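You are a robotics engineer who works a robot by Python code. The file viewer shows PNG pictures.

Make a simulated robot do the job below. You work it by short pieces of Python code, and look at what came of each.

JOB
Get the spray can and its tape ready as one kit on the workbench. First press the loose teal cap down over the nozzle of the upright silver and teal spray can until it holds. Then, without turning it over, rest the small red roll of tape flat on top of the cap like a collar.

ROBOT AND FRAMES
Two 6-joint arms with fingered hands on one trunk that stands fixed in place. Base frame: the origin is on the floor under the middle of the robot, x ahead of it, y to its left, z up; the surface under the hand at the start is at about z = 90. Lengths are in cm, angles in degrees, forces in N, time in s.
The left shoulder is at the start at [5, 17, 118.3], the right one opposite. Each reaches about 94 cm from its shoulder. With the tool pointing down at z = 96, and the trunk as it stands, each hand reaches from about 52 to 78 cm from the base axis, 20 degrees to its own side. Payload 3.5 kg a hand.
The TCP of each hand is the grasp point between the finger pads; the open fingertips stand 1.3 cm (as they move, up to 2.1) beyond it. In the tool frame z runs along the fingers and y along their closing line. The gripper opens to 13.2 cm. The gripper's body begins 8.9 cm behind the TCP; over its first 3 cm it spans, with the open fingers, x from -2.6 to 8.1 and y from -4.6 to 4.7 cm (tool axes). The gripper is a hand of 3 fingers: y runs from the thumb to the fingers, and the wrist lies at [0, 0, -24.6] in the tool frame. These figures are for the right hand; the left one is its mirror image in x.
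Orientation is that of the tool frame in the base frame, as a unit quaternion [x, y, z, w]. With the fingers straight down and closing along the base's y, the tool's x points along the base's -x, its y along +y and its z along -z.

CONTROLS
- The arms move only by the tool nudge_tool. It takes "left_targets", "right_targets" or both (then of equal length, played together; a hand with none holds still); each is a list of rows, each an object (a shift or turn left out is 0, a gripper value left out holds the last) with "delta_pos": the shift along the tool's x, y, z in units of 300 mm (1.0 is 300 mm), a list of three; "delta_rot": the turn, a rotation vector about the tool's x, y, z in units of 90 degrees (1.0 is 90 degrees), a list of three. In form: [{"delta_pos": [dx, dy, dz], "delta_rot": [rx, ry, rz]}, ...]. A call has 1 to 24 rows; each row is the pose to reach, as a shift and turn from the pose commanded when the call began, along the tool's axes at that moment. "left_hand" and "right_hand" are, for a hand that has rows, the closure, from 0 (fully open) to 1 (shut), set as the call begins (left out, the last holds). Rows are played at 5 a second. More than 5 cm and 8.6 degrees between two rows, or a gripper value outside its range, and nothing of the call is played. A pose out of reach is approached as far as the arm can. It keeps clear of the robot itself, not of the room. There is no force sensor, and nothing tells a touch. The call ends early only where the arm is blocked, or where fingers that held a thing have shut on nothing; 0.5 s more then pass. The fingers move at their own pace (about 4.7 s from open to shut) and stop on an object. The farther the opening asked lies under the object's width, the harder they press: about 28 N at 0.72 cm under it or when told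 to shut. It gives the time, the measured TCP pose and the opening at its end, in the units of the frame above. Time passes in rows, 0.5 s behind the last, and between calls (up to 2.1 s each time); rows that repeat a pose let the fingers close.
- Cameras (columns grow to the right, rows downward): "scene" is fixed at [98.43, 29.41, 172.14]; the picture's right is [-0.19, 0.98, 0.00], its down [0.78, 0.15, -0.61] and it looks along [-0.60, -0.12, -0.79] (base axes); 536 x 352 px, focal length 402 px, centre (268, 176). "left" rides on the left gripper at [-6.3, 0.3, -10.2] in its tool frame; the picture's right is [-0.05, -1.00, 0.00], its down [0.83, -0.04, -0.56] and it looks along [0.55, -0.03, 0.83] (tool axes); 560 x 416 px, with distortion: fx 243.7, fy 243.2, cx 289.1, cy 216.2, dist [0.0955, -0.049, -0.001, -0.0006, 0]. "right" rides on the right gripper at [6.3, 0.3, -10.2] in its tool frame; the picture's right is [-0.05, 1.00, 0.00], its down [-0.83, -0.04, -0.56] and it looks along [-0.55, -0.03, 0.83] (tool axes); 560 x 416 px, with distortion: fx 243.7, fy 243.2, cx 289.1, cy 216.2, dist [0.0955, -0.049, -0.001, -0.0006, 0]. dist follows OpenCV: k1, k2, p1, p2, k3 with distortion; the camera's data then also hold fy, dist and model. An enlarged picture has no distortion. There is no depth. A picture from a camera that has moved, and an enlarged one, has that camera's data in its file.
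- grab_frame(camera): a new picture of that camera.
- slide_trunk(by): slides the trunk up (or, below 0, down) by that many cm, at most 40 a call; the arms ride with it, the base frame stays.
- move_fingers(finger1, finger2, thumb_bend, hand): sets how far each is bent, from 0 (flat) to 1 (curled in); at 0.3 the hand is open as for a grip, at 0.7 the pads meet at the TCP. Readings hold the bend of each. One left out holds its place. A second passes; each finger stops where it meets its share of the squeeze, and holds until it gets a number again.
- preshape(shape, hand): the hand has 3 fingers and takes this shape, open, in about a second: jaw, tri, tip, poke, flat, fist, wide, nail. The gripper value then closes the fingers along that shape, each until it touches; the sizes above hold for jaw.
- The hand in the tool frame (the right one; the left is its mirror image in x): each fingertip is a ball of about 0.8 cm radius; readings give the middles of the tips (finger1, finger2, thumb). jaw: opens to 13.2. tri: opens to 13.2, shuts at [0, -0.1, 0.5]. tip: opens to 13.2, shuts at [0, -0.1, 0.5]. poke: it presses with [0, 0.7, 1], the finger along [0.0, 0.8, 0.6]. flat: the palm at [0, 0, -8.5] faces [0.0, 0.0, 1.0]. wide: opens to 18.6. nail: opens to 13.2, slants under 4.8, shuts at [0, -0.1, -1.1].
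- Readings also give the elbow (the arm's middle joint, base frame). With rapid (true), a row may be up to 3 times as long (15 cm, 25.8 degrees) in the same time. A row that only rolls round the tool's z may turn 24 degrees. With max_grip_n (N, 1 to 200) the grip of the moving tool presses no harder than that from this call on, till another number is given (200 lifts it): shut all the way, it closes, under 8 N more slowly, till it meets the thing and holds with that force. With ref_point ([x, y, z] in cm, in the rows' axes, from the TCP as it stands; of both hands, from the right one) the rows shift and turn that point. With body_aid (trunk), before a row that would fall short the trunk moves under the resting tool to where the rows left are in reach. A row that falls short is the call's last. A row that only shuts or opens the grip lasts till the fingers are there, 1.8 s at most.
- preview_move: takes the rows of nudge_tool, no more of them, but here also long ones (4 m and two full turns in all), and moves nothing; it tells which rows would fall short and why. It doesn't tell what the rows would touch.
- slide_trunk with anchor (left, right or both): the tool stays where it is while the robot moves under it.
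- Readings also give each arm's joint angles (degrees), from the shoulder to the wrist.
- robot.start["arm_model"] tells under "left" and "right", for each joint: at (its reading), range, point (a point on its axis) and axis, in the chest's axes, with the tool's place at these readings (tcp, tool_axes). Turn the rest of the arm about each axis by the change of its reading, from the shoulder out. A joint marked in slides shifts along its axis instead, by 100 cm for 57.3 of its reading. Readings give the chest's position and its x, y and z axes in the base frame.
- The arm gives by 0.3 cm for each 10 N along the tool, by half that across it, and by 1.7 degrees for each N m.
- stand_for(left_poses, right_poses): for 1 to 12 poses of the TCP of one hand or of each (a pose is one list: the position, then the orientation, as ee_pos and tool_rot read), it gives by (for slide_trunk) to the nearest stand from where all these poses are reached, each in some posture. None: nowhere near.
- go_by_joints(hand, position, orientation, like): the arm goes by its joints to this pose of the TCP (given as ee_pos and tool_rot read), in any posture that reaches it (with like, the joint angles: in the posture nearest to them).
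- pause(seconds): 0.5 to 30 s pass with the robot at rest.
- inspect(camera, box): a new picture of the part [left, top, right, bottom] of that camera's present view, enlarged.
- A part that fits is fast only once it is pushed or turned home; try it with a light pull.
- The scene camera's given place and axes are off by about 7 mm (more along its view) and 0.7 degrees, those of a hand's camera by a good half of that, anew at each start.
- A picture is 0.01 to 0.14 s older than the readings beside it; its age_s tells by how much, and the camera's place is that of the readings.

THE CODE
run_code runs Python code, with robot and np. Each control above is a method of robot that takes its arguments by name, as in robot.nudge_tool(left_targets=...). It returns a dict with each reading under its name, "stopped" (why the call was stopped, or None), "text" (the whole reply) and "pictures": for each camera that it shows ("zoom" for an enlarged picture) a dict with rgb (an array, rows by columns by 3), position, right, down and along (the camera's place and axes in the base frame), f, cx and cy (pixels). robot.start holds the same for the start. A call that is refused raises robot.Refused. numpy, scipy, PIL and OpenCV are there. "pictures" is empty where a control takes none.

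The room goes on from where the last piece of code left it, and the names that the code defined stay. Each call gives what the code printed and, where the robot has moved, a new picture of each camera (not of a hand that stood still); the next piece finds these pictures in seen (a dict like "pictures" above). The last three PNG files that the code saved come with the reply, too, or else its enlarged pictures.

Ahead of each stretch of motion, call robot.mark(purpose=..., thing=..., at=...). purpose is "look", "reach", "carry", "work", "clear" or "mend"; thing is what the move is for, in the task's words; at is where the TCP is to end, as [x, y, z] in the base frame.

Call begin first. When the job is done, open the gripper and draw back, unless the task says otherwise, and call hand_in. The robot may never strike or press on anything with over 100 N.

Request:
begin()

```text
The code runs in /workdir/runs/start0.
clock: 0.0
left_ee_pos: [50.53, 44.15, 117.92]
left_tool_rot: [0.001, 1.0, 0.0, 0.001]
left_opening: 13.19
left_shape: jaw
left_bend: [0.3, 0.3, 0.3]
left_fingertips: [[-1.17, 7.36, 0.55], [1.22, 7.42, 0.58], [0.07, -7.51, 0.44]]
left_joint angles: [30.8, 114.8, 0.0, 9.3, 0.1, -114.7, 59.2]
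left_elbow: [42.75, 39.32, 138.46]
right_ee_pos: [52.73, -5.32, 115.88]
right_tool_rot: [0.0, 1.0, 0.0, 0.0]
right_opening: 13.19
right_shape: jaw
right_bend: [0.3, 0.3, 0.3]
right_fingertips: [[1.21, 7.41, 0.48], [-1.2, 7.42, 0.45], [-0.02, -7.5, 0.41]]
right_joint angles: [-13.7, 114.5, 0.0, 6.8, 0.0, -114.5, -76.3]
right_elbow: [43.95, -7.68, 136.53]
trunk travel left (down, up): [-66.8, 4.2]
chest position: [0.09, 0.04, 118.16]
chest axes: [[1.0, 0.0, -0.0001], [0.0, 1.0, -0.0004], [0.0001, 0.0004, 1.0]]
at 0 s; pictures: scene, right, left
```

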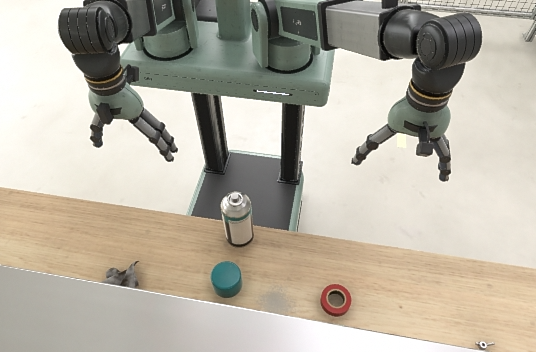

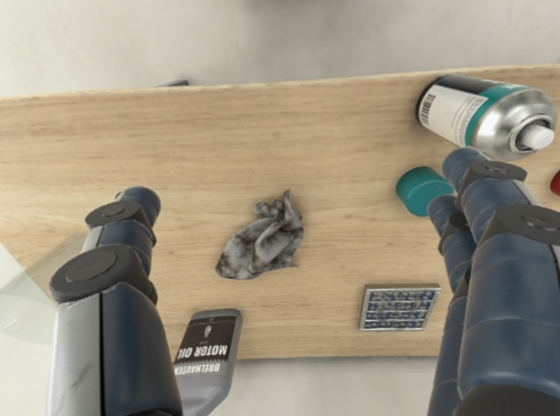

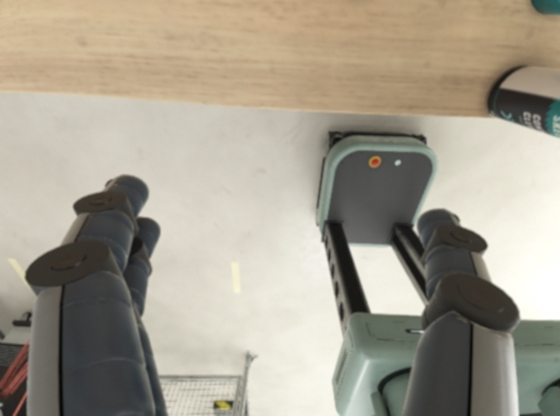

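```python
import pprint
print(robot.start.keys())
pprint.pprint(robot.start['arm_model'])
for k,p in robot.start['pictures'].items():
    print(k,{a:b for a,b in p.items() if a!='rgb'})
z1=robot.inspect(camera='scene',box=[190,180,290,310])
z2=robot.inspect(camera='scene',box=[290,265,380,335])
z3=robot.inspect(camera='right',box=[380,50,560,240])
for z in (z1,z2,z3):
    p=z['pictures']['zoom'];print(p['rgb'].shape,{a:b for a,b in p.items() if a!='rgb'})
```

```text
dict_keys(['stopped', 'text', 'clock', 'left_ee_pos', 'left_tool_rot', 'left_opening', 'left_shape', 'left_bend', 'left_fingertips', 'left_joint angles', 'left_elbow', 'right_ee_pos', 'right_tool_rot', 'right_opening', 'right_shape', 'right_bend', 'right_fingertips', 'right_joint angles', 'right_elbow', 'trunk travel left (down, up)', 'chest position', 'chest axes', 'pictures', 'arm_model'])
{'left': {'at': [30.79, 114.79, 0.01, 9.28, 0.06, -114.69, 59.25],
          'axis': [[-0.0001, -0.0004, 1.0],
                   [0.5119, -0.8591, -0.0004],
                   [0.0, 0.0, 0.0],
                   [0.7799, 0.4645, 0.4195],
                   [-0.7799, -0.4645, -0.4195],
                   [0.5115, -0.8593, 0.0006],
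                   [-0.002, -0.0005, 1.0]],
          'point': [[4.99, 16.95, -12.92],
                    [4.99, 16.95, 0.08],
                    [28.39, 30.88, 12.66],
                    [42.58, 39.33, 20.3],
                    [42.58, 39.33, 20.3],
                    [50.37, 43.98, 24.49],
                    [50.39, 43.98, 17.99]],
          'range': [[-107.0, 107.0],
                    [38.0, 138.0],
                    [0.0, 0.0],
                    [0.0, 16.0],
                    [-164.0, 164.0],
                    [-115.0, 115.0],
                    [-172.0, 172.0]],
          'slides': [False, False, False, True, False, False, False],
          'tcp': [50.42, 43.99, -0.14],
          'tool_axes': [[-1.0, -0.0002, -0.002],
                        [-0.0002, 1.0, 0.0005],
                        [0.002, 0.0005, -1.0]]},
 'right': {'at': [-13.66, 114.46, 0.0, 6.85, 0.0, -114.46, -76.35],
           'axis': [[0.0001, 0.0004, -1.0],
                    [0.2361, -0.9717, -0.0004],
                    [0.0, 0.0, 0.0],
                    [0.8845, 0.2147, 0.4142],
                    [0.8845, 0.2147, 0.4142],
                    [0.2361, -0.9717, -0.0004],
                    [0.0001, 0.0004, -1.0]],
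           'point': [[4.99, -17.05, -12.94],
                     [4.99, -17.05, 0.06],
                     [31.53, -10.61, 12.49],
                     [43.87, -7.61, 18.27],
                     [43.87, -7.61, 18.27],
                     [52.72, -5.47, 22.41],
                     [52.72, -5.46, 15.91]],
           'range': [[-107.0, 107.0],
                     [38.0, 138.0],
                     [0.0, 0.0],
                     [0.0, 16.0],
                     [-164.0, 164.0],
                     [-115.0, 115.0],
                     [-172.0, 172.0]],
           'slides': [False, False, False, True, False, False, False],
           'tcp': [52.72, -5.46, -2.22],
           'tool_axes': [[-1.0, 0.0, -0.0001],
                         [0.0, 1.0, 0.0004],
                         [0.0001, 0.0004, -1.0]]}}
scene {'position': array([ 98.43,  29.41, 172.14]), 'right': array([-0.189,  0.982,  0.   ]), 'down': array([ 0.7761,  0.1493, -0.6126]), 'along': array([-0.6016, -0.1158, -0.7904]), 'f': 402.3, 'cx': 268.0, 'cy': 176.0, 'age_s': 0.05}
right {'position': array([ 46.55,  -5.01, 126.07]), 'right': array([5.100e-02, 9.987e-01, 8.000e-04]), 'down': array([ 0.8297, -0.0428,  0.5566]), 'along': array([ 0.5558, -0.0277, -0.8308]), 'f': 243.7, 'cx': 289.1, 'cy': 216.2, 'fy': 243.2, 'dist': array([ 0.0955, -0.049 , -0.001 , -0.0006,  0.    ]), 'model': 'radial', 'age_s': 0.031}
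left {'position': array([ 56.78,  44.37, 128.15]), 'right': array([ 0.0516, -0.9986,  0.0016]), 'down': array([-0.8321, -0.0421,  0.5529]), 'along': array([-0.5522, -0.03  , -0.8332]), 'f': 243.7, 'cx': 289.1, 'cy': 216.2, 'fy': 243.2, 'dist': array([ 0.0955, -0.049 , -0.001 , -0.0006,  0.    ]), 'model': 'radial', 'age_s': 0.032}
(352, 536, 3) {'position': array([ 98.43,  29.41, 172.14]), 'right': array([-0.189,  0.982,  0.   ]), 'down': array([ 0.7761,  0.1493, -0.6126]), 'along': array([-0.6016, -0.1158, -0.7904]), 'f': 1089.3, 'cx': 343.8, 'cy': -10.8, 'age_s': 0.05}
(352, 536, 3) {'position': array([ 98.43,  29.41, 172.14]), 'right': array([-0.189,  0.982,  0.   ]), 'down': array([ 0.7761,  0.1493, -0.6126]), 'along': array([-0.6016, -0.1158, -0.7904]), 'f': 2023.0, 'cx': -68.9, 'cy': -447.5, 'age_s': 0.05}
(414, 560, 3) {'position': array([ 46.55,  -5.01, 126.07]), 'right': array([5.100e-02, 9.987e-01, 8.000e-04]), 'down': array([ 0.8297, -0.0428,  0.5566]), 'along': array([ 0.5558, -0.0277, -0.8308]), 'f': 543.5, 'cx': -112.3, 'cy': 361.0, 'age_s': 0.031}
at 0 s; pictures: 002_zoom.png, 003_zoom.png, 004_zoom.png
```

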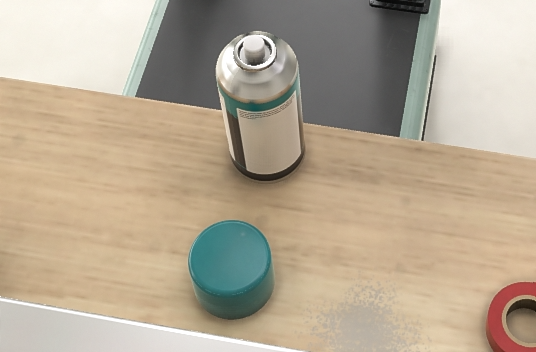

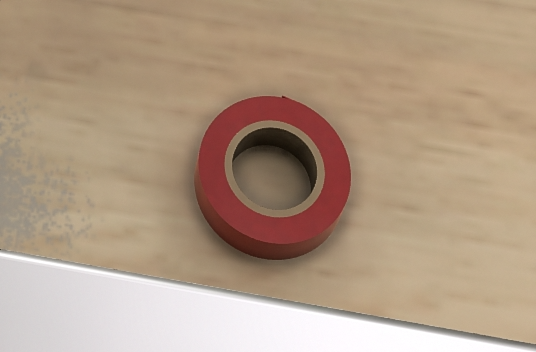

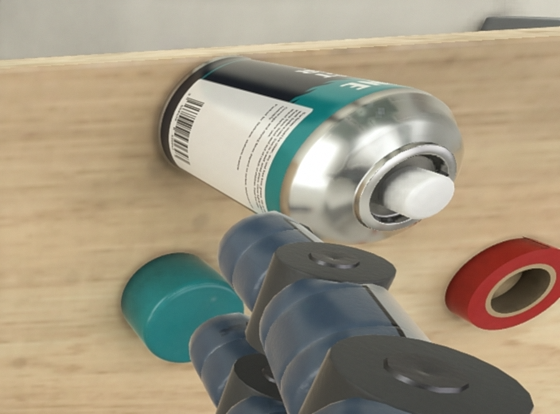

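```python
from PIL import Image
import cv2
from scipy.spatial.transform import Rotation as Rot
S=robot.start['pictures']
def ray(p,u,v):
    if 'dist' in p and p.get('dist') is not None:
        K=np.array([[p['f'],0,p['cx']],[0,p.get('fy',p['f']),p['cy']],[0,0,1]])
        x,y=cv2.undistortPoints(np.array([[[u,v]]],float),K,np.array(p['dist']))[0,0]
    else:
        x=(u-p['cx'])/p['f'];y=(v-p['cy'])/p.get('fy',p['f'])
    d=np.array(p['along'])+x*np.array(p['right'])+y*np.array(p['down'])
    return np.array(p['position'],float),d/np.linalg.norm(d)
def onz(p,u,v,z):
    o,d=ray(p,u,v);return o+d*(z-o[2])/d[2]
def proj(p,P):
    P=np.atleast_2d(P)-np.array(p['position'])
    c=np.stack([P@np.array(p['right']),P@np.array(p['down']),P@np.array(p['along'])],1)
    K=np.array([[p['f'],0,p['cx']],[0,p.get('fy',p['f']),p['cy']],[0,0,1]])
    d=np.array(p['dist']) if p.get('dist') is not None else np.zeros(5)
    return cv2.projectPoints(c,np.zeros(3),np.zeros(3),K,d)[0][:,0]
def tri(rs):
    A=np.zeros((3,3));b=np.zeros(3)
    for o,d in rs:
        M=np.eye(3)-np.outer(d,d);A+=M;b+=M@o
    P=np.linalg.solve(A,b)
    return P,[np.linalg.norm(np.cross(P-o,d)) for o,d in rs]
def zoom(cam,box):
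    return robot.inspect(camera=cam,box=box)['pictures']['zoom']
def save(p,name,s=1):
    im=Image.fromarray(np.asarray(p['rgb'] if isinstance(p,dict) else p).astype(np.uint8))
    if s!=1: im=im.resize((int(im.width*s),int(im.height*s)),Image.LANCZOS)
    im.save(name)
Z={}
Z['s_can']=zoom('scene',[192,186,286,250])
Z['s_cap']=zoom('scene',[182,250,272,309])
Z['s_tape']=z2['pictures']['zoom']
Z['r_all']=z3['pictures']['zoom']
Z['l_can']=zoom('left',[420,0,560,150])
save(Z['s_can'],'a.png',2);save(Z['s_cap'],'b.png',2);save(S['right'],'c.png',2)
print(tri([ray(z1['pictures']['zoom'],253,43),ray(Z['r_all'],433,196)]))
print(tri([ray(Z['s_tape'],274,169),ray(Z['r_all'],521,290)]))
print(tri([ray(z1['pictures']['zoom'],230,257),ray(Z['r_all'],190,322)]))
for uv in [(0,188),(536,252),(0,266),(450,346)]:
    print(uv,onz(S['scene'],*uv,90),onz(S['scene'],*uv,130),onz(S['scene'],*uv,150))
for uv in [(10,99),(400,70),(260,358),(430,358)]:
    print(uv,onz(S['right'],*uv,90))
```

```text
(array([ 53.92697522,  14.32802796, 106.07496409]), [np.float64(0.4500817805382568), np.float64(0.45008178053826114)])
(array([65.70020008, 37.4607295 , 92.24540901]), [np.float64(0.29863796399930037), np.float64(0.298637963999291)])
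(array([65.90820075, 14.42017302, 94.06019138]), [np.float64(0.11242207058937335), np.float64(0.11242207058936221)])
(0, 188) [ 52.4633692 -48.347308   90.       ] [ 74.84789844 -10.48156268 130.        ] [ 86.04016306   8.45130997 150.        ]
(536, 252) [45.77266924 80.77042936 90.        ] [ 71.41539179  55.75926337 130.        ] [ 84.23675307  43.25368038 150.        ]
(0, 266) [ 71.6769739  -35.82555567  90.        ] [ 84.70498758  -4.05757141 130.        ] [ 91.21899443  11.82642071 150.        ]
(450, 346) [70.31483402 60.06143842 90.        ] [ 84.00617367  45.1350014  130.        ] [ 90.8518435   37.67178289 150.        ]
(10, 99) [ 50.38540327 -41.71177524  90.        ]
(400, 70) [49.61068797  8.61687077 90.        ]
(260, 358) [118.2164231  -16.80145145  90.        ]
(430, 358) [119.74885397  30.14469575  90.        ]
at 0 s; pictures: a.png, b.png, c.png
```

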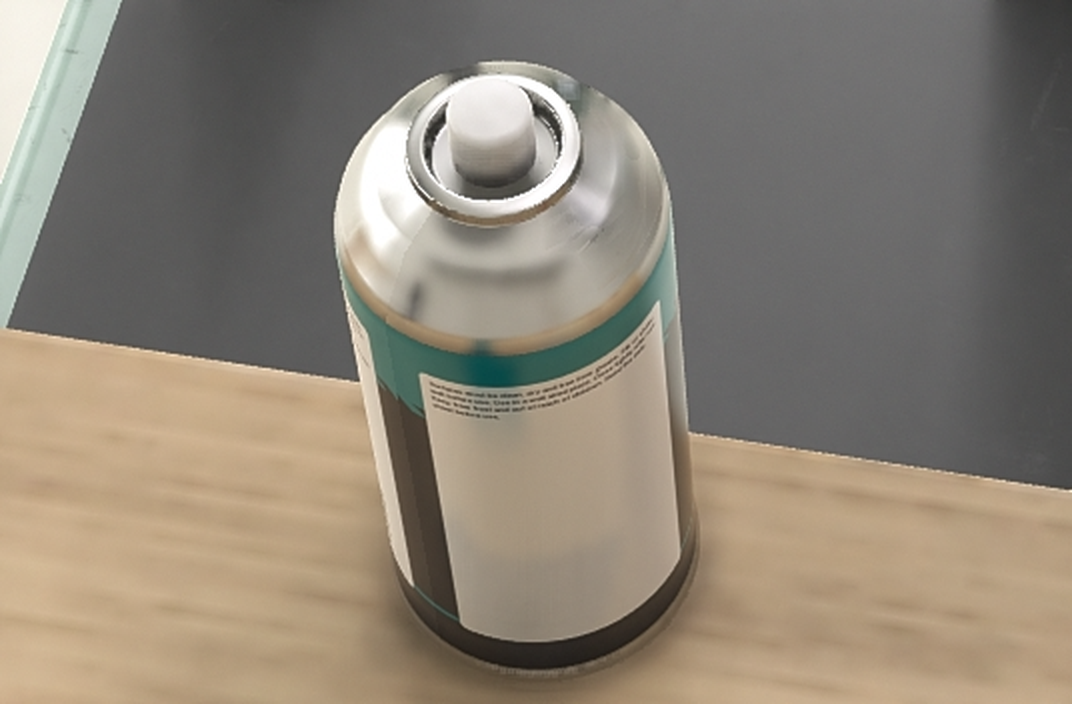

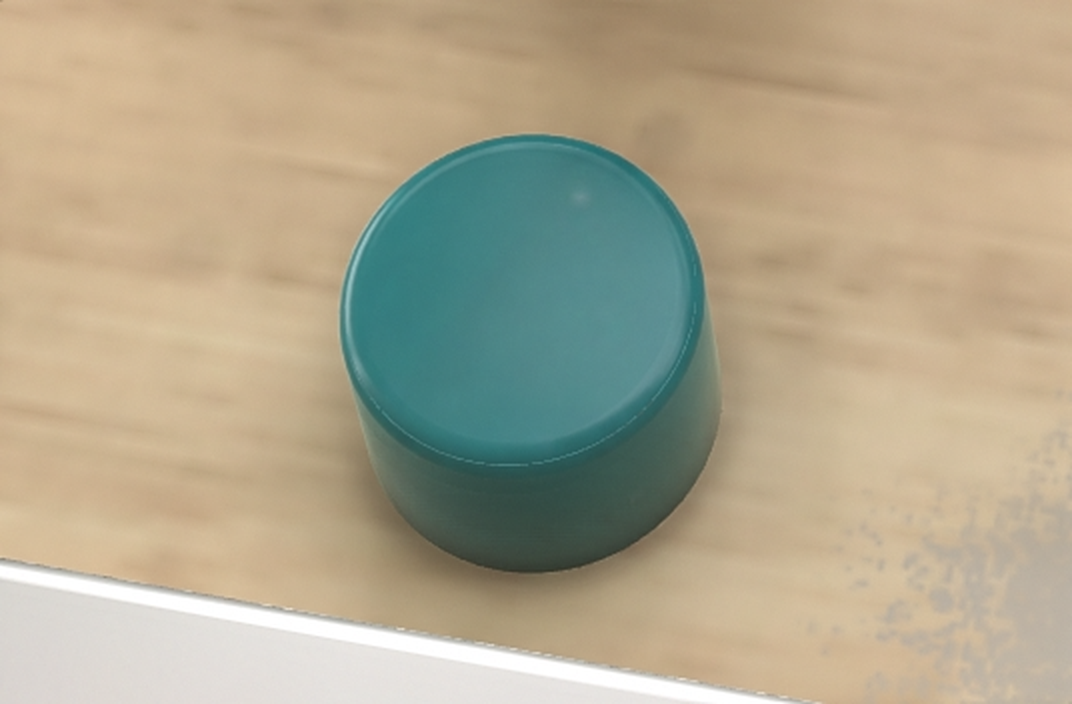

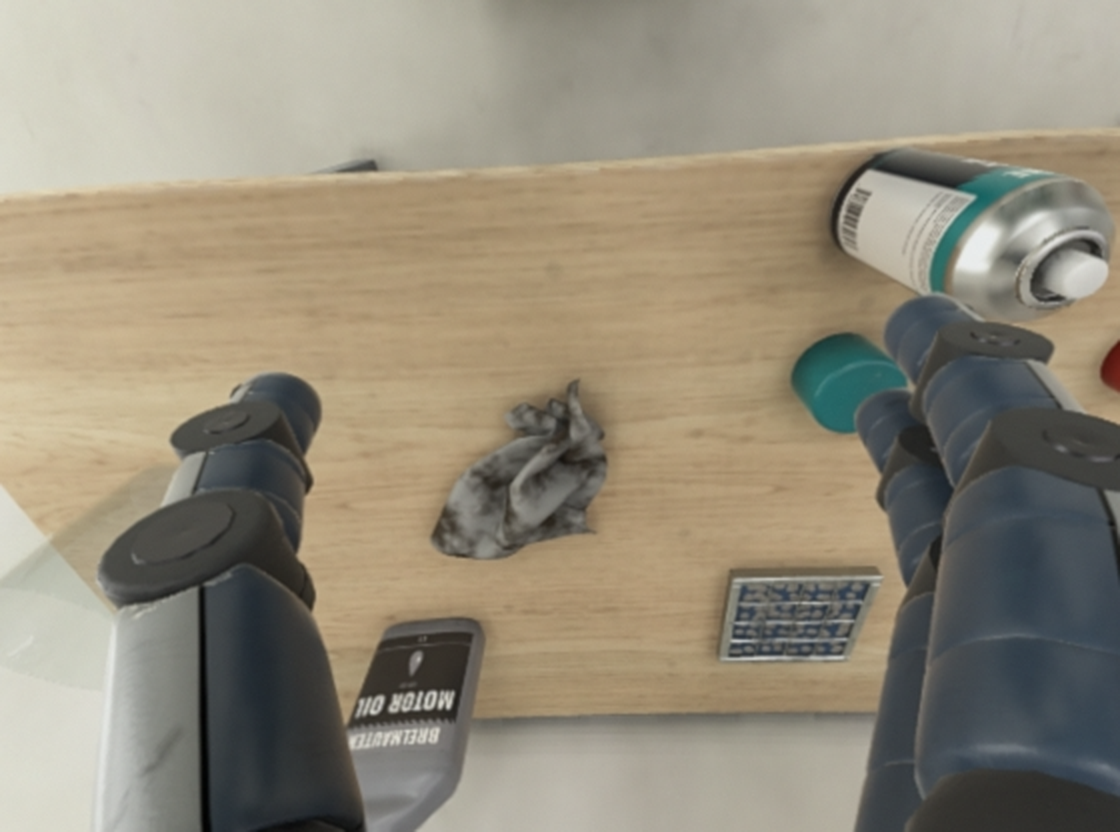

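```python
from scipy.optimize import least_squares
from scipy.spatial import ConvexHull
TH=np.linspace(0,2*np.pi,180,endpoint=False)
def circ(c,r,z,R=None):
    P=np.stack([r*np.cos(TH),r*np.sin(TH),np.full_like(TH,z)],1)
    if R is not None: P=P@R.T
    return P+np.array(c,float)
def hull_d(uv,pts):
    h=ConvexHull(uv);return (pts@h.equations[:,:2].T+h.equations[:,2]).max(1)
def mask_of(p,kind):
    a=cv2.GaussianBlur(p['rgb'].astype(np.float32),(0,0),0.8)
    if kind=='teal': m=(a[...,1]-a[...,0])>4
    else: m=(a[...,0]>1.55*a[...,1])
    return m.astype(np.uint8)
def contour(m,seed):
    n,l=cv2.connectedComponents(cv2.morphologyEx(m,cv2.MORPH_OPEN,np.ones((3,3),np.uint8)))
    mm=(l==l[seed[1],seed[0]]).astype(np.uint8)
    c=max(cv2.findContours(mm,cv2.RETR_EXTERNAL,cv2.CHAIN_APPROX_NONE)[0],key=len)[:,0].astype(float)
    return c
def overlay(p,curves,name,s=2,pts=None):
    im=cv2.resize(p['rgb'].astype(np.uint8),None,fx=s,fy=s,interpolation=cv2.INTER_CUBIC)
    for P in curves:
        for u,v in proj(p,P)[::2]:
            if abs(u)<5000 and abs(v)<5000: cv2.circle(im,(int(round((u+.5)*s-.5)),int(round((v+.5)*s-.5))),1,(255,255,0),-1)
    if pts is not None:
        for u,v in pts: cv2.circle(im,(int(round((u+.5)*s-.5)),int(round((v+.5)*s-.5))),1,(255,0,255),-1)
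    Image.fromarray(im).save(name)
def capm(x,y,z0,r,h,R=None): return np.vstack([circ([x,y,z0],r,0,R),circ([x,y,z0],r,h-.3,R),circ([x,y,z0],r-.09,h-.09,R),circ([x,y,z0],r-.3,h,R)])
cc=contour(mask_of(Z['s_cap'],'teal'),(260,150))
for z0 in (89.5,90,90.5):
    r=least_squares(lambda q:hull_d(proj(Z['s_cap'],capm(q[0],q[1],z0,q[2],q[3])),cc),[66,14.4,3.2,4.5],loss='soft_l1');print('cap',z0,r.x,np.std(r.fun))
ct=contour(mask_of(Z['s_tape'],'red'),(215,170))
for z0 in (89.5,90,90.5):
    r2=least_squares(lambda q:hull_d(proj(Z['s_tape'],np.vstack([circ([q[0],q[1],z0],q[2],0),circ([q[0],q[1],z0],q[2],q[3])])),ct),[66,37.4,3.2,2],loss='soft_l1');print('tape',z0,r2.x,np.std(r2.fun))
Z['r_can']=zoom('right',[405,55,560,170])
save(Z['r_can'],'a.png',2);save(Z['l_can'],'b.png',2)
Z['s_lh']=zoom('scene',[340,100,480,192])
def tipsW(rd,h):
    R=Rot.from_quat(rd[h+'_tool_rot']);return R.apply(rd[h+'_fingertips'])+rd[h+'_ee_pos']
def ball(p,c,r=0.8):
    d=c-p['position'];d/=np.linalg.norm(d);a=np.cross(d,[0.1,0.2,1]);a/=np.linalg.norm(a);b=np.cross(d,a)
    return c+r*(np.outer(np.cos(TH[::3]),a)+np.outer(np.sin(TH[::3]),b))
overlay(Z['s_lh'],[ball(Z['s_lh'],c) for c in tipsW(robot.start,'left')],'c.png')
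```

```text
cap 89.5 [65.90152519 14.24154944  3.16093719  4.4797096 ] 0.6144357980834375
cap 90 [66.09832475 14.33331935  3.14182068  4.45430355] 0.6145128845328919
cap 90.5 [66.29512431 14.42508925  3.12270417  4.42889748] 0.6145912340771532
tape 89.5 [65.57039458 37.36001897  3.04204069  2.01344435] 0.6420471821671049
tape 90 [65.76920632 37.31191867  3.02363531  2.00126231] 0.6420471841991359
tape 90.5 [65.96801808 37.26381835  3.00522992  1.98908037] 0.6420471744095325
at 0 s; pictures: a.png, b.png, c.png
```

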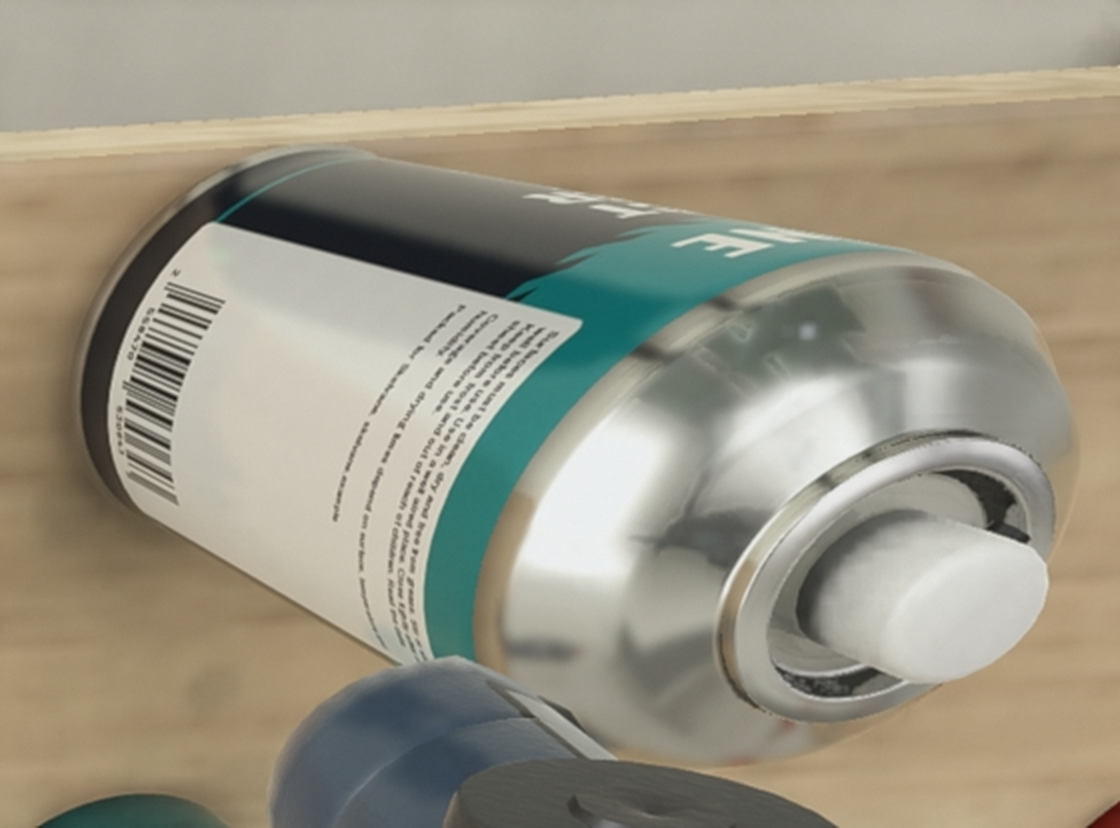

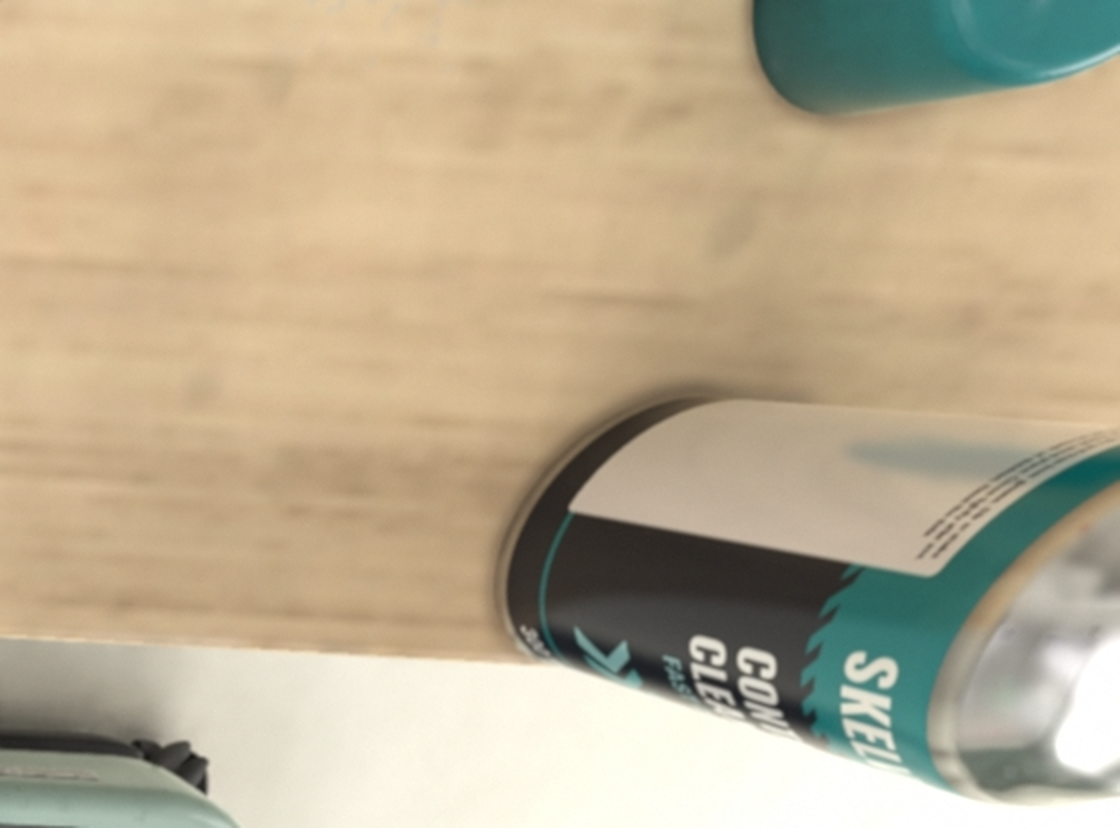

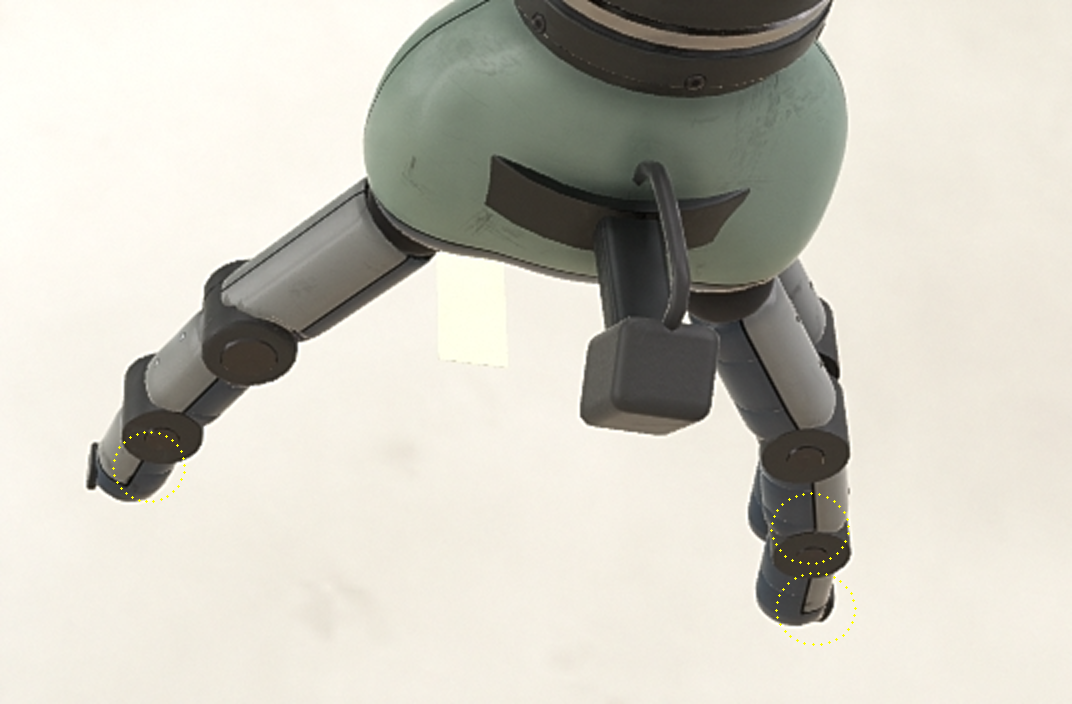

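```python
def h2(l): return (np.array(l,float)+.5)/2-.5
def adj(p,e):
    q=dict(p);R=Rot.from_rotvec(np.radians(e[3:]))
    q['position']=np.array(p['position'])+e[:3]
    for k in('right','down','along'): q[k]=R.apply(np.array(p[k]))
    return q
obs={'s':dict(p=Z['s_can'],lab=h2([(345,272),(370,313),(420,343),(483,355),(550,347),(610,315),(650,272),(668,235)]),
 body=h2([(405,600),(440,648),(490,673),(540,680),(600,667),(660,625),(695,560),(365,440),(385,545),(682,340),(694,480)]),
 ring=h2([(406,150),(425,200),(495,226),(560,197),(583,145),(560,90),(495,67),(430,95)]),noz=h2([(490,113)])),
 'r':dict(p=Z['r_can'],lab=h2([(473,630),(482,545),(520,470),(580,400),(650,338),(740,283),(830,255)]),
 body=h2([(78,400),(95,315),(150,230),(230,168),(310,145),(100,480),(450,168),(650,205),(250,577),(350,637)]),
 ring=h2([(718,630),(740,700),(810,723),(750,550),(830,475),(940,432),(1020,445),(1055,510)]),noz=h2([(975,616)])),
 'l':dict(p=Z['l_can'],lab=h2([(928,720),(945,780),(940,650),(985,575),(1050,520),(1110,485)]),
 body=h2([(497,580),(520,505),(590,432),(680,394),(850,406),(1000,417),(600,678),(800,744)]))}
def canres(p,o,q):
    x,y,z0,r,zl,rr,zr,zn=q;out=[]
    sc=np.dot(np.array([x,y,100])-p['position'],p['along'])/p['f']
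    if 'lab' in o: out.append(hull_d(proj(p,circ([x,y,0],r,zl)),o['lab']))
    if 'body' in o: out.append(hull_d(proj(p,np.vstack([circ([x,y,0],r,zl),circ([x,y,0],r,z0)])),o['body']))
    if 'ring' in o: out.append(hull_d(proj(p,np.vstack([circ([x,y,0],rr,zr),circ([x,y,0],rr,zr-.15)])),o['ring']))
    if 'noz' in o: out.append((proj(p,[x,y,zn])-o['noz']).ravel())
    return np.concatenate(out)*sc
q0=[54,14.3,90,3.3,102,1.6,104.5,106]
for k in 'sr':
    r=least_squares(lambda q:np.r_[canres(obs[k]['p'],obs[k],q),10*(q[2]-90)],q0);print(k,r.x.round(2),np.std(r.fun))
r=least_squares(lambda q:np.r_[canres(obs['l']['p'],obs['l'],q),10*(q[2]-90),.001*(q-q0)],q0);print('l',r.x.round(2),np.std(r.fun))
sg={'s':np.array([.5,.5,.7,.5,.5,.5]),'r':np.full(6,.27),'l':np.full(6,.27)}
def f(v):
    q=v[:8];out=[[(q[2]-90)/.4]]
    for i,k in enumerate('srl'):
        e=v[8+6*i:14+6*i];out+= [canres(adj(obs[k]['p'],e),obs[k],q)/.04,e/sg[k]]
    return np.concatenate(out)
r=least_squares(f,np.r_[q0,np.zeros(18)]);print(r.x.round(2))
R0=Rot.from_quat([0,1,0,0])
def Ry(a): return Rot.from_euler('z',a,degrees=True)*R0
CMD={h:(np.array(robot.start[h+'_ee_pos']),Rot.from_quat(robot.start[h+'_tool_rot'])) for h in('left','right')}
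def rows(h,poses):
    p0,r0=CMD[h]
    return [dict(delta_pos=(r0.inv().apply(np.array(p)-p0)/30).tolist(),delta_rot=((r0.inv()*R).as_rotvec()/(np.pi/2)).tolist()) for p,R in poses]
print(robot.preview_move(left_targets=rows('left',[([66,16,103],Ry(45)),([66,14.6,93],Ry(45)),([66,14.6,112],Ry(45)),([54,14.5,112],Ry(45)),([54,14.5,104],Ry(45)),([54,14.5,113],Ry(45)),([65.7,37.6,100],Ry(45)),([65.7,37.6,92],Ry(45))]))['text'])
```

```text
s [ 54.22  14.13  90.     3.23 102.64   1.67 104.79 105.77] 0.043448476057953385
r [ 53.74  14.72  90.     3.27 102.59   1.7  104.88 106.11] 0.03162685749034603
l [ 53.24  13.86  90.     3.22 102.67   1.6  104.5  106.  ] 0.04991007739329137
[ 5.3630e+01  1.4090e+01  9.0210e+01  3.2100e+00  1.0278e+02  1.6700e+00
  1.0500e+02  1.0616e+02 -3.5000e-01  2.7000e-01  2.2000e-01 -3.9000e-01
  6.0000e-02 -2.8000e-01 -3.0000e-02 -1.0000e-01 -1.7000e-01 -4.2000e-01
 -1.3000e-01  0.0000e+00  1.4000e-01  2.0000e-02 -8.0000e-02 -1.0000e-02
 -3.5000e-01  7.0000e-02]
every row is in reach
left fingertips at the last pose, as now bent (base frame): [[61.2, 43.6, 91.6], [59.5, 41.9, 91.6], [70.9, 32.2, 91.7]]
at 0 s; pictures: scene
```

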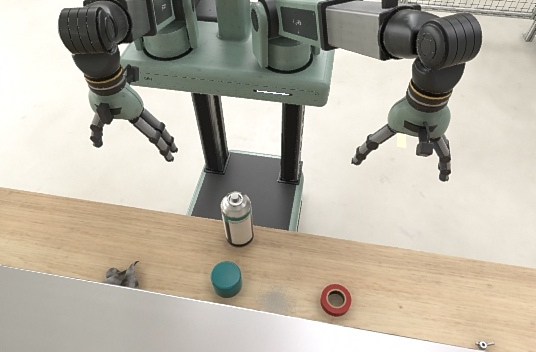

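```python
from scipy.spatial.transform import Slerp
from scipy.special import comb
LAST={'rd':robot.start}
def bez(P,t):
    P=np.array(P,float);n=len(P)-1
    return sum(comb(n,i)*np.outer((1-t)**(n-i)*t**i,P[i]) for i in range(n+1))
def plan(h,ctrl,R1=None,n=None,step=3.0):
    p0,r0=CMD[h];R1=r0 if R1 is None else R1
    C=bez([p0]+list(ctrl),np.linspace(0,1,400));L=np.r_[0,np.cumsum(np.linalg.norm(np.diff(C,axis=0),axis=1))]
    ang=np.degrees((r0.inv()*R1).magnitude())
    n=n or max(2,int(np.ceil(max(L[-1]/step,ang/5.5))))
    t=np.arange(1,n+1)/n;s=0.3*t+0.7*(1-np.cos(np.pi*t))/2;s[-1]=1
    sl=Slerp([0,1],Rot.concatenate([r0,R1]))
    return [(np.array([np.interp(a*L[-1],L,C[:,k]) for k in range(3)]),sl(a)) for a in s]
def go(h,poses,hand=None,**kw):
    a={h+'_targets':rows(h,poses)}
    if hand is not None: a[h+'_hand']=hand
    rd=robot.nudge_tool(**a,**kw);CMD[h]=(np.array(poses[-1][0],float),poses[-1][1]);LAST['rd']=rd
    print('stopped',rd['stopped'],'cmd',CMD[h][0].round(2),'got',rd[h+'_ee_pos'],'roterr',np.degrees((Rot.from_quat(rd[h+'_tool_rot'])*CMD[h][1].inv()).as_rotvec()).round(2),'open',rd[h+'_opening'],rd[h+'_fingertips'],rd[h+'_bend'],'chest',rd['chest position'],'t',rd['clock'])
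    if rd['stopped']: print(rd['text'])
    return rd
pl=plan('left',[[62,30,116],[65.7,15,110],[65.7,14.4,101]],Ry(45))
pv=robot.preview_move(left_targets=rows('left',pl))['text'];print(len(pl),pv)
assert 'every row is in reach' in pv
robot.mark(purpose='reach',thing='loose teal cap',at=[65.7,14.4,101])
rd1=go('left',pl,hand=0.27)
print(rd1['text'])
```

```text
14 every row is in reach
left fingertips at the last pose, as now bent (base frame): [[61.3, 20.4, 100.6], [59.6, 18.7, 100.6], [71.0, 9.0, 100.7]]
stopped None cmd [ 65.7  14.4 101. ] got [65.9, 14.42, 101.03] roterr [-0.03  0.36 -0.23] open 9.12 [[-1.17, 5.54, 0.53], [1.27, 5.61, 0.43], [0.07, -5.77, 0.38]] [0.41, 0.41, 0.43] chest [0.11, 0.0, 118.16] t 4.0
clock: 4.0
left_ee_pos: [65.9, 14.42, 101.03]
left_tool_rot: [-0.381, 0.925, 0.001, -0.003]
left_opening: 9.12
left_shape: jaw
left_bend: [0.41, 0.41, 0.43]
left_fingertips: [[-1.17, 5.54, 0.53], [1.27, 5.61, 0.43], [0.07, -5.77, 0.38]]
left_joint angles: [-2.5, 97.0, 0.0, 11.1, 0.1, -97.2, 137.4]
left_elbow: [55.89, 14.86, 124.39]
right_ee_pos: [52.88, -5.53, 115.98]
right_tool_rot: [0.0, 1.0, 0.0, 0.0]
right_opening: 13.19
right_shape: jaw
right_bend: [0.3, 0.3, 0.3]
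right_fingertips: [[1.21, 7.41, 0.48], [-1.2, 7.42, 0.45], [-0.02, -7.5, 0.41]]
right_joint angles: [-13.6, 114.5, 0.0, 6.9, 0.0, -114.5, -76.4]
right_elbow: [43.95, -7.68, 136.53]
left joints allow a turn about the tool's z of: [310.0, -30.0]
trunk travel left (down, up): [-66.8, 4.2]
chest position: [0.11, 0.0, 118.16]
chest axes: [[1.0, 0.0, -0.0002], [0.0, 1.0, -0.0001], [0.0002, 0.0001, 1.0]]
at 4 s; pictures: scene, left
```

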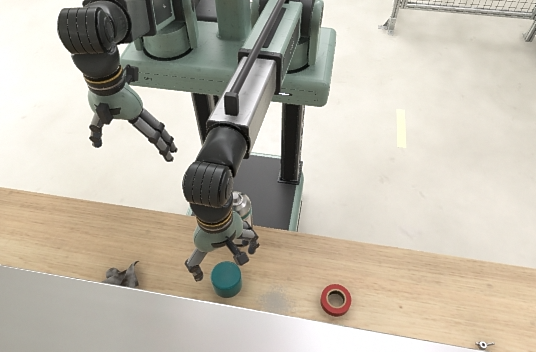

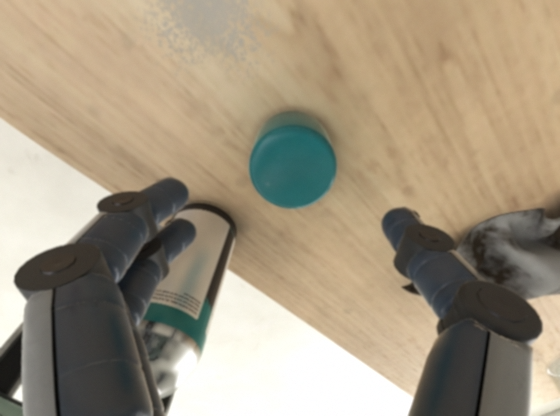

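```python
Z['l_cap1']=zoom('left',[215,100,370,215]);P1=dict(seen)
p=Z['l_cap1'];print({a:b for a,b in p.items() if a!='rgb'})
a=cv2.GaussianBlur(p['rgb'].astype(np.float32),(0,0),1)
m=((a[...,1]-a[...,0])>20).astype(np.uint8)
c=contour(m,(280,230));c1=c[c[:,1]>190]
r=least_squares(lambda q:hull_d(proj(p,capm(q[0],q[1],q[2],3.14,4.45)),c1),[66,14.4,90],loss='soft_l1');print(r.x,np.std(r.fun))
overlay(p,[capm(*r.x,3.14,4.45)],'a.png')
p=seen['left']
overlay(p,[ball(p,c) for c in tipsW(rd1,'left')]+[circ([53.65,14.1,0],3.23,z) for z in(90.1,102.7)],'b.png')
p=Z['s_1']=zoom('scene',[160,205,305,300])
overlay(p,[ball(p,c) for c in tipsW(rd1,'left')],'c.png')
```

```text
{'position': array([ 69.99,  18.97, 111.22]), 'right': array([ 0.74  , -0.6726, -0.0014]), 'down': array([-0.5571, -0.614 ,  0.5592]), 'along': array([-0.3769, -0.413 , -0.8291]), 'f': 888.0, 'cx': 267.7, 'cy': 416.8, 'age_s': 0.015}
[65.3215751  13.48901884 90.56794782] 0.4013870817870214
at 4 s; pictures: a.png, b.png, c.png
```

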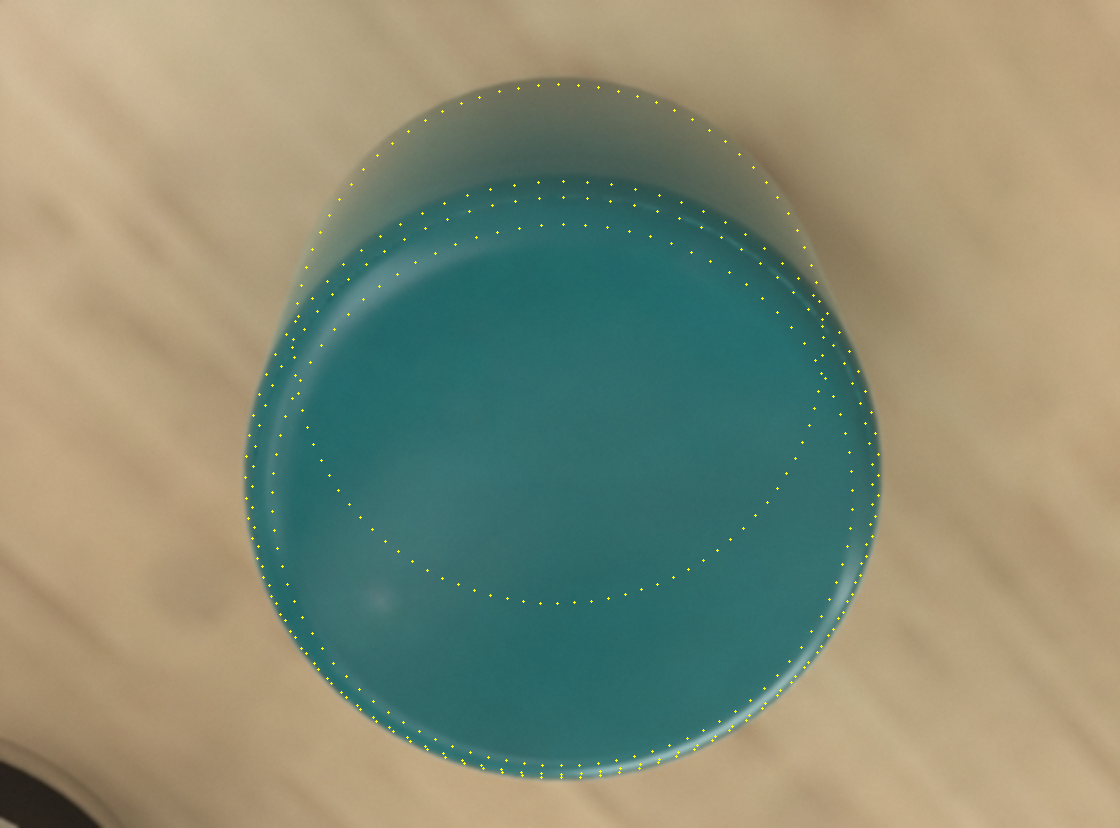

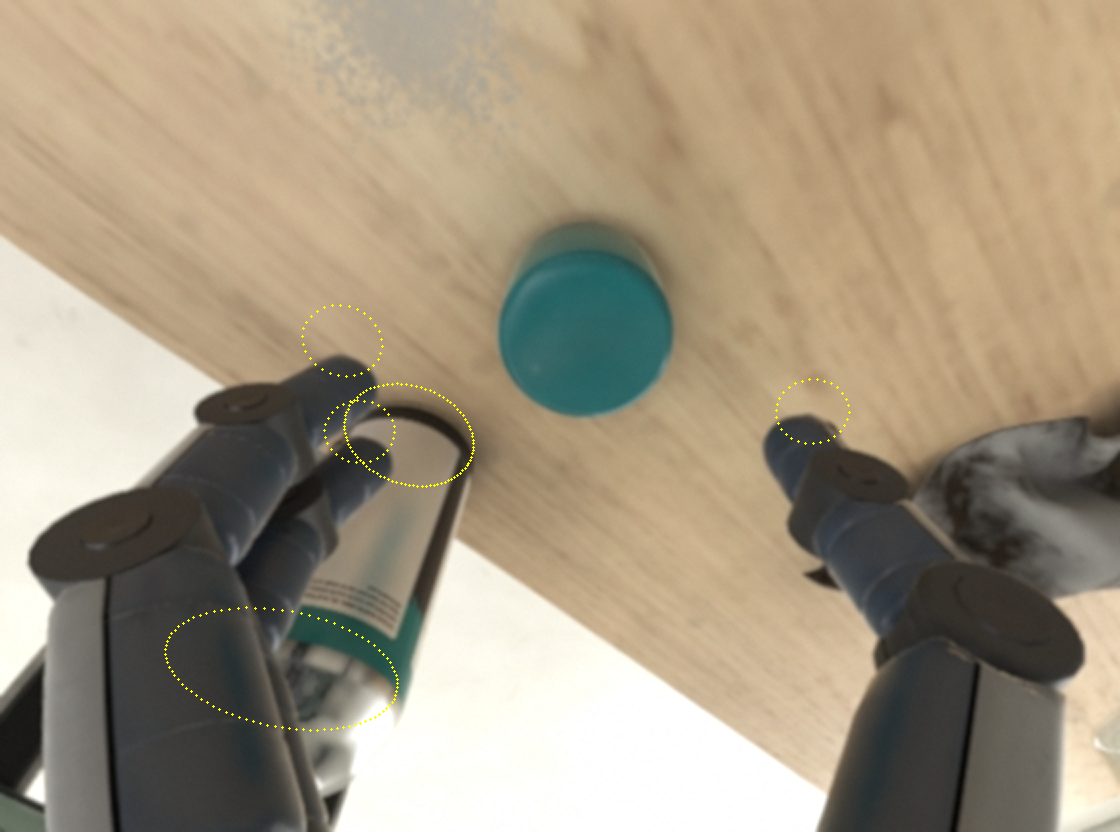

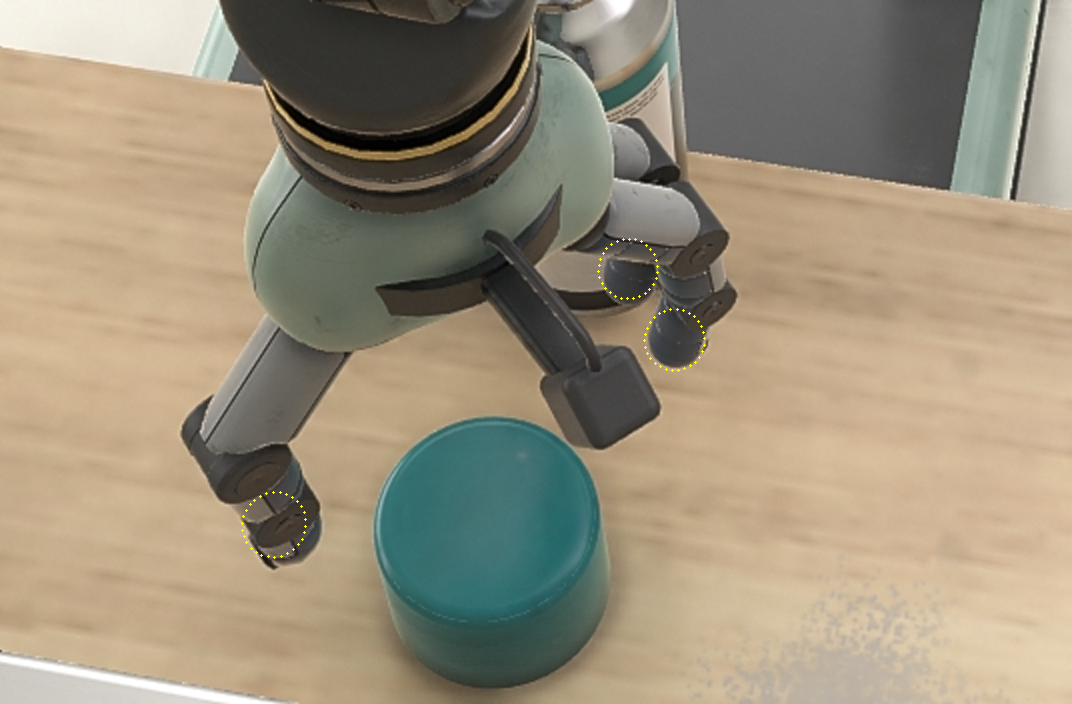

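```python
p=Z['s_rh']=zoom('scene',[70,95,190,174])
overlay(p,[ball(p,c) for c in tipsW(rd1,'right')],'a.png')
p=S['right'];overlay(p,[ball(p,c) for c in tipsW(robot.start,'right')],'b.png')
p=S['left'];overlay(p,[ball(p,c) for c in tipsW(robot.start,'left')],'c.png')
for rd,p in((robot.start,S['left']),(rd1,P1['left']),(rd1,Z['l_cap1'])):
    R=Rot.from_quat(rd['left_tool_rot']);print(R.inv().apply(p['position']-rd['left_ee_pos']),R.inv().apply(p['along']))
```

```text
[ -6.26999496   0.23251999 -10.21748001] [ 0.55380419 -0.031106    0.832094  ]
[ -6.05924696   0.39166971 -10.21757413] [ 0.55446531 -0.03117358  0.83164046]
[ -6.05924696   0.39166971 -10.21757413] [ 0.55446531 -0.03117358  0.83164046]
at 4 s; pictures: a.png, b.png, c.png
```

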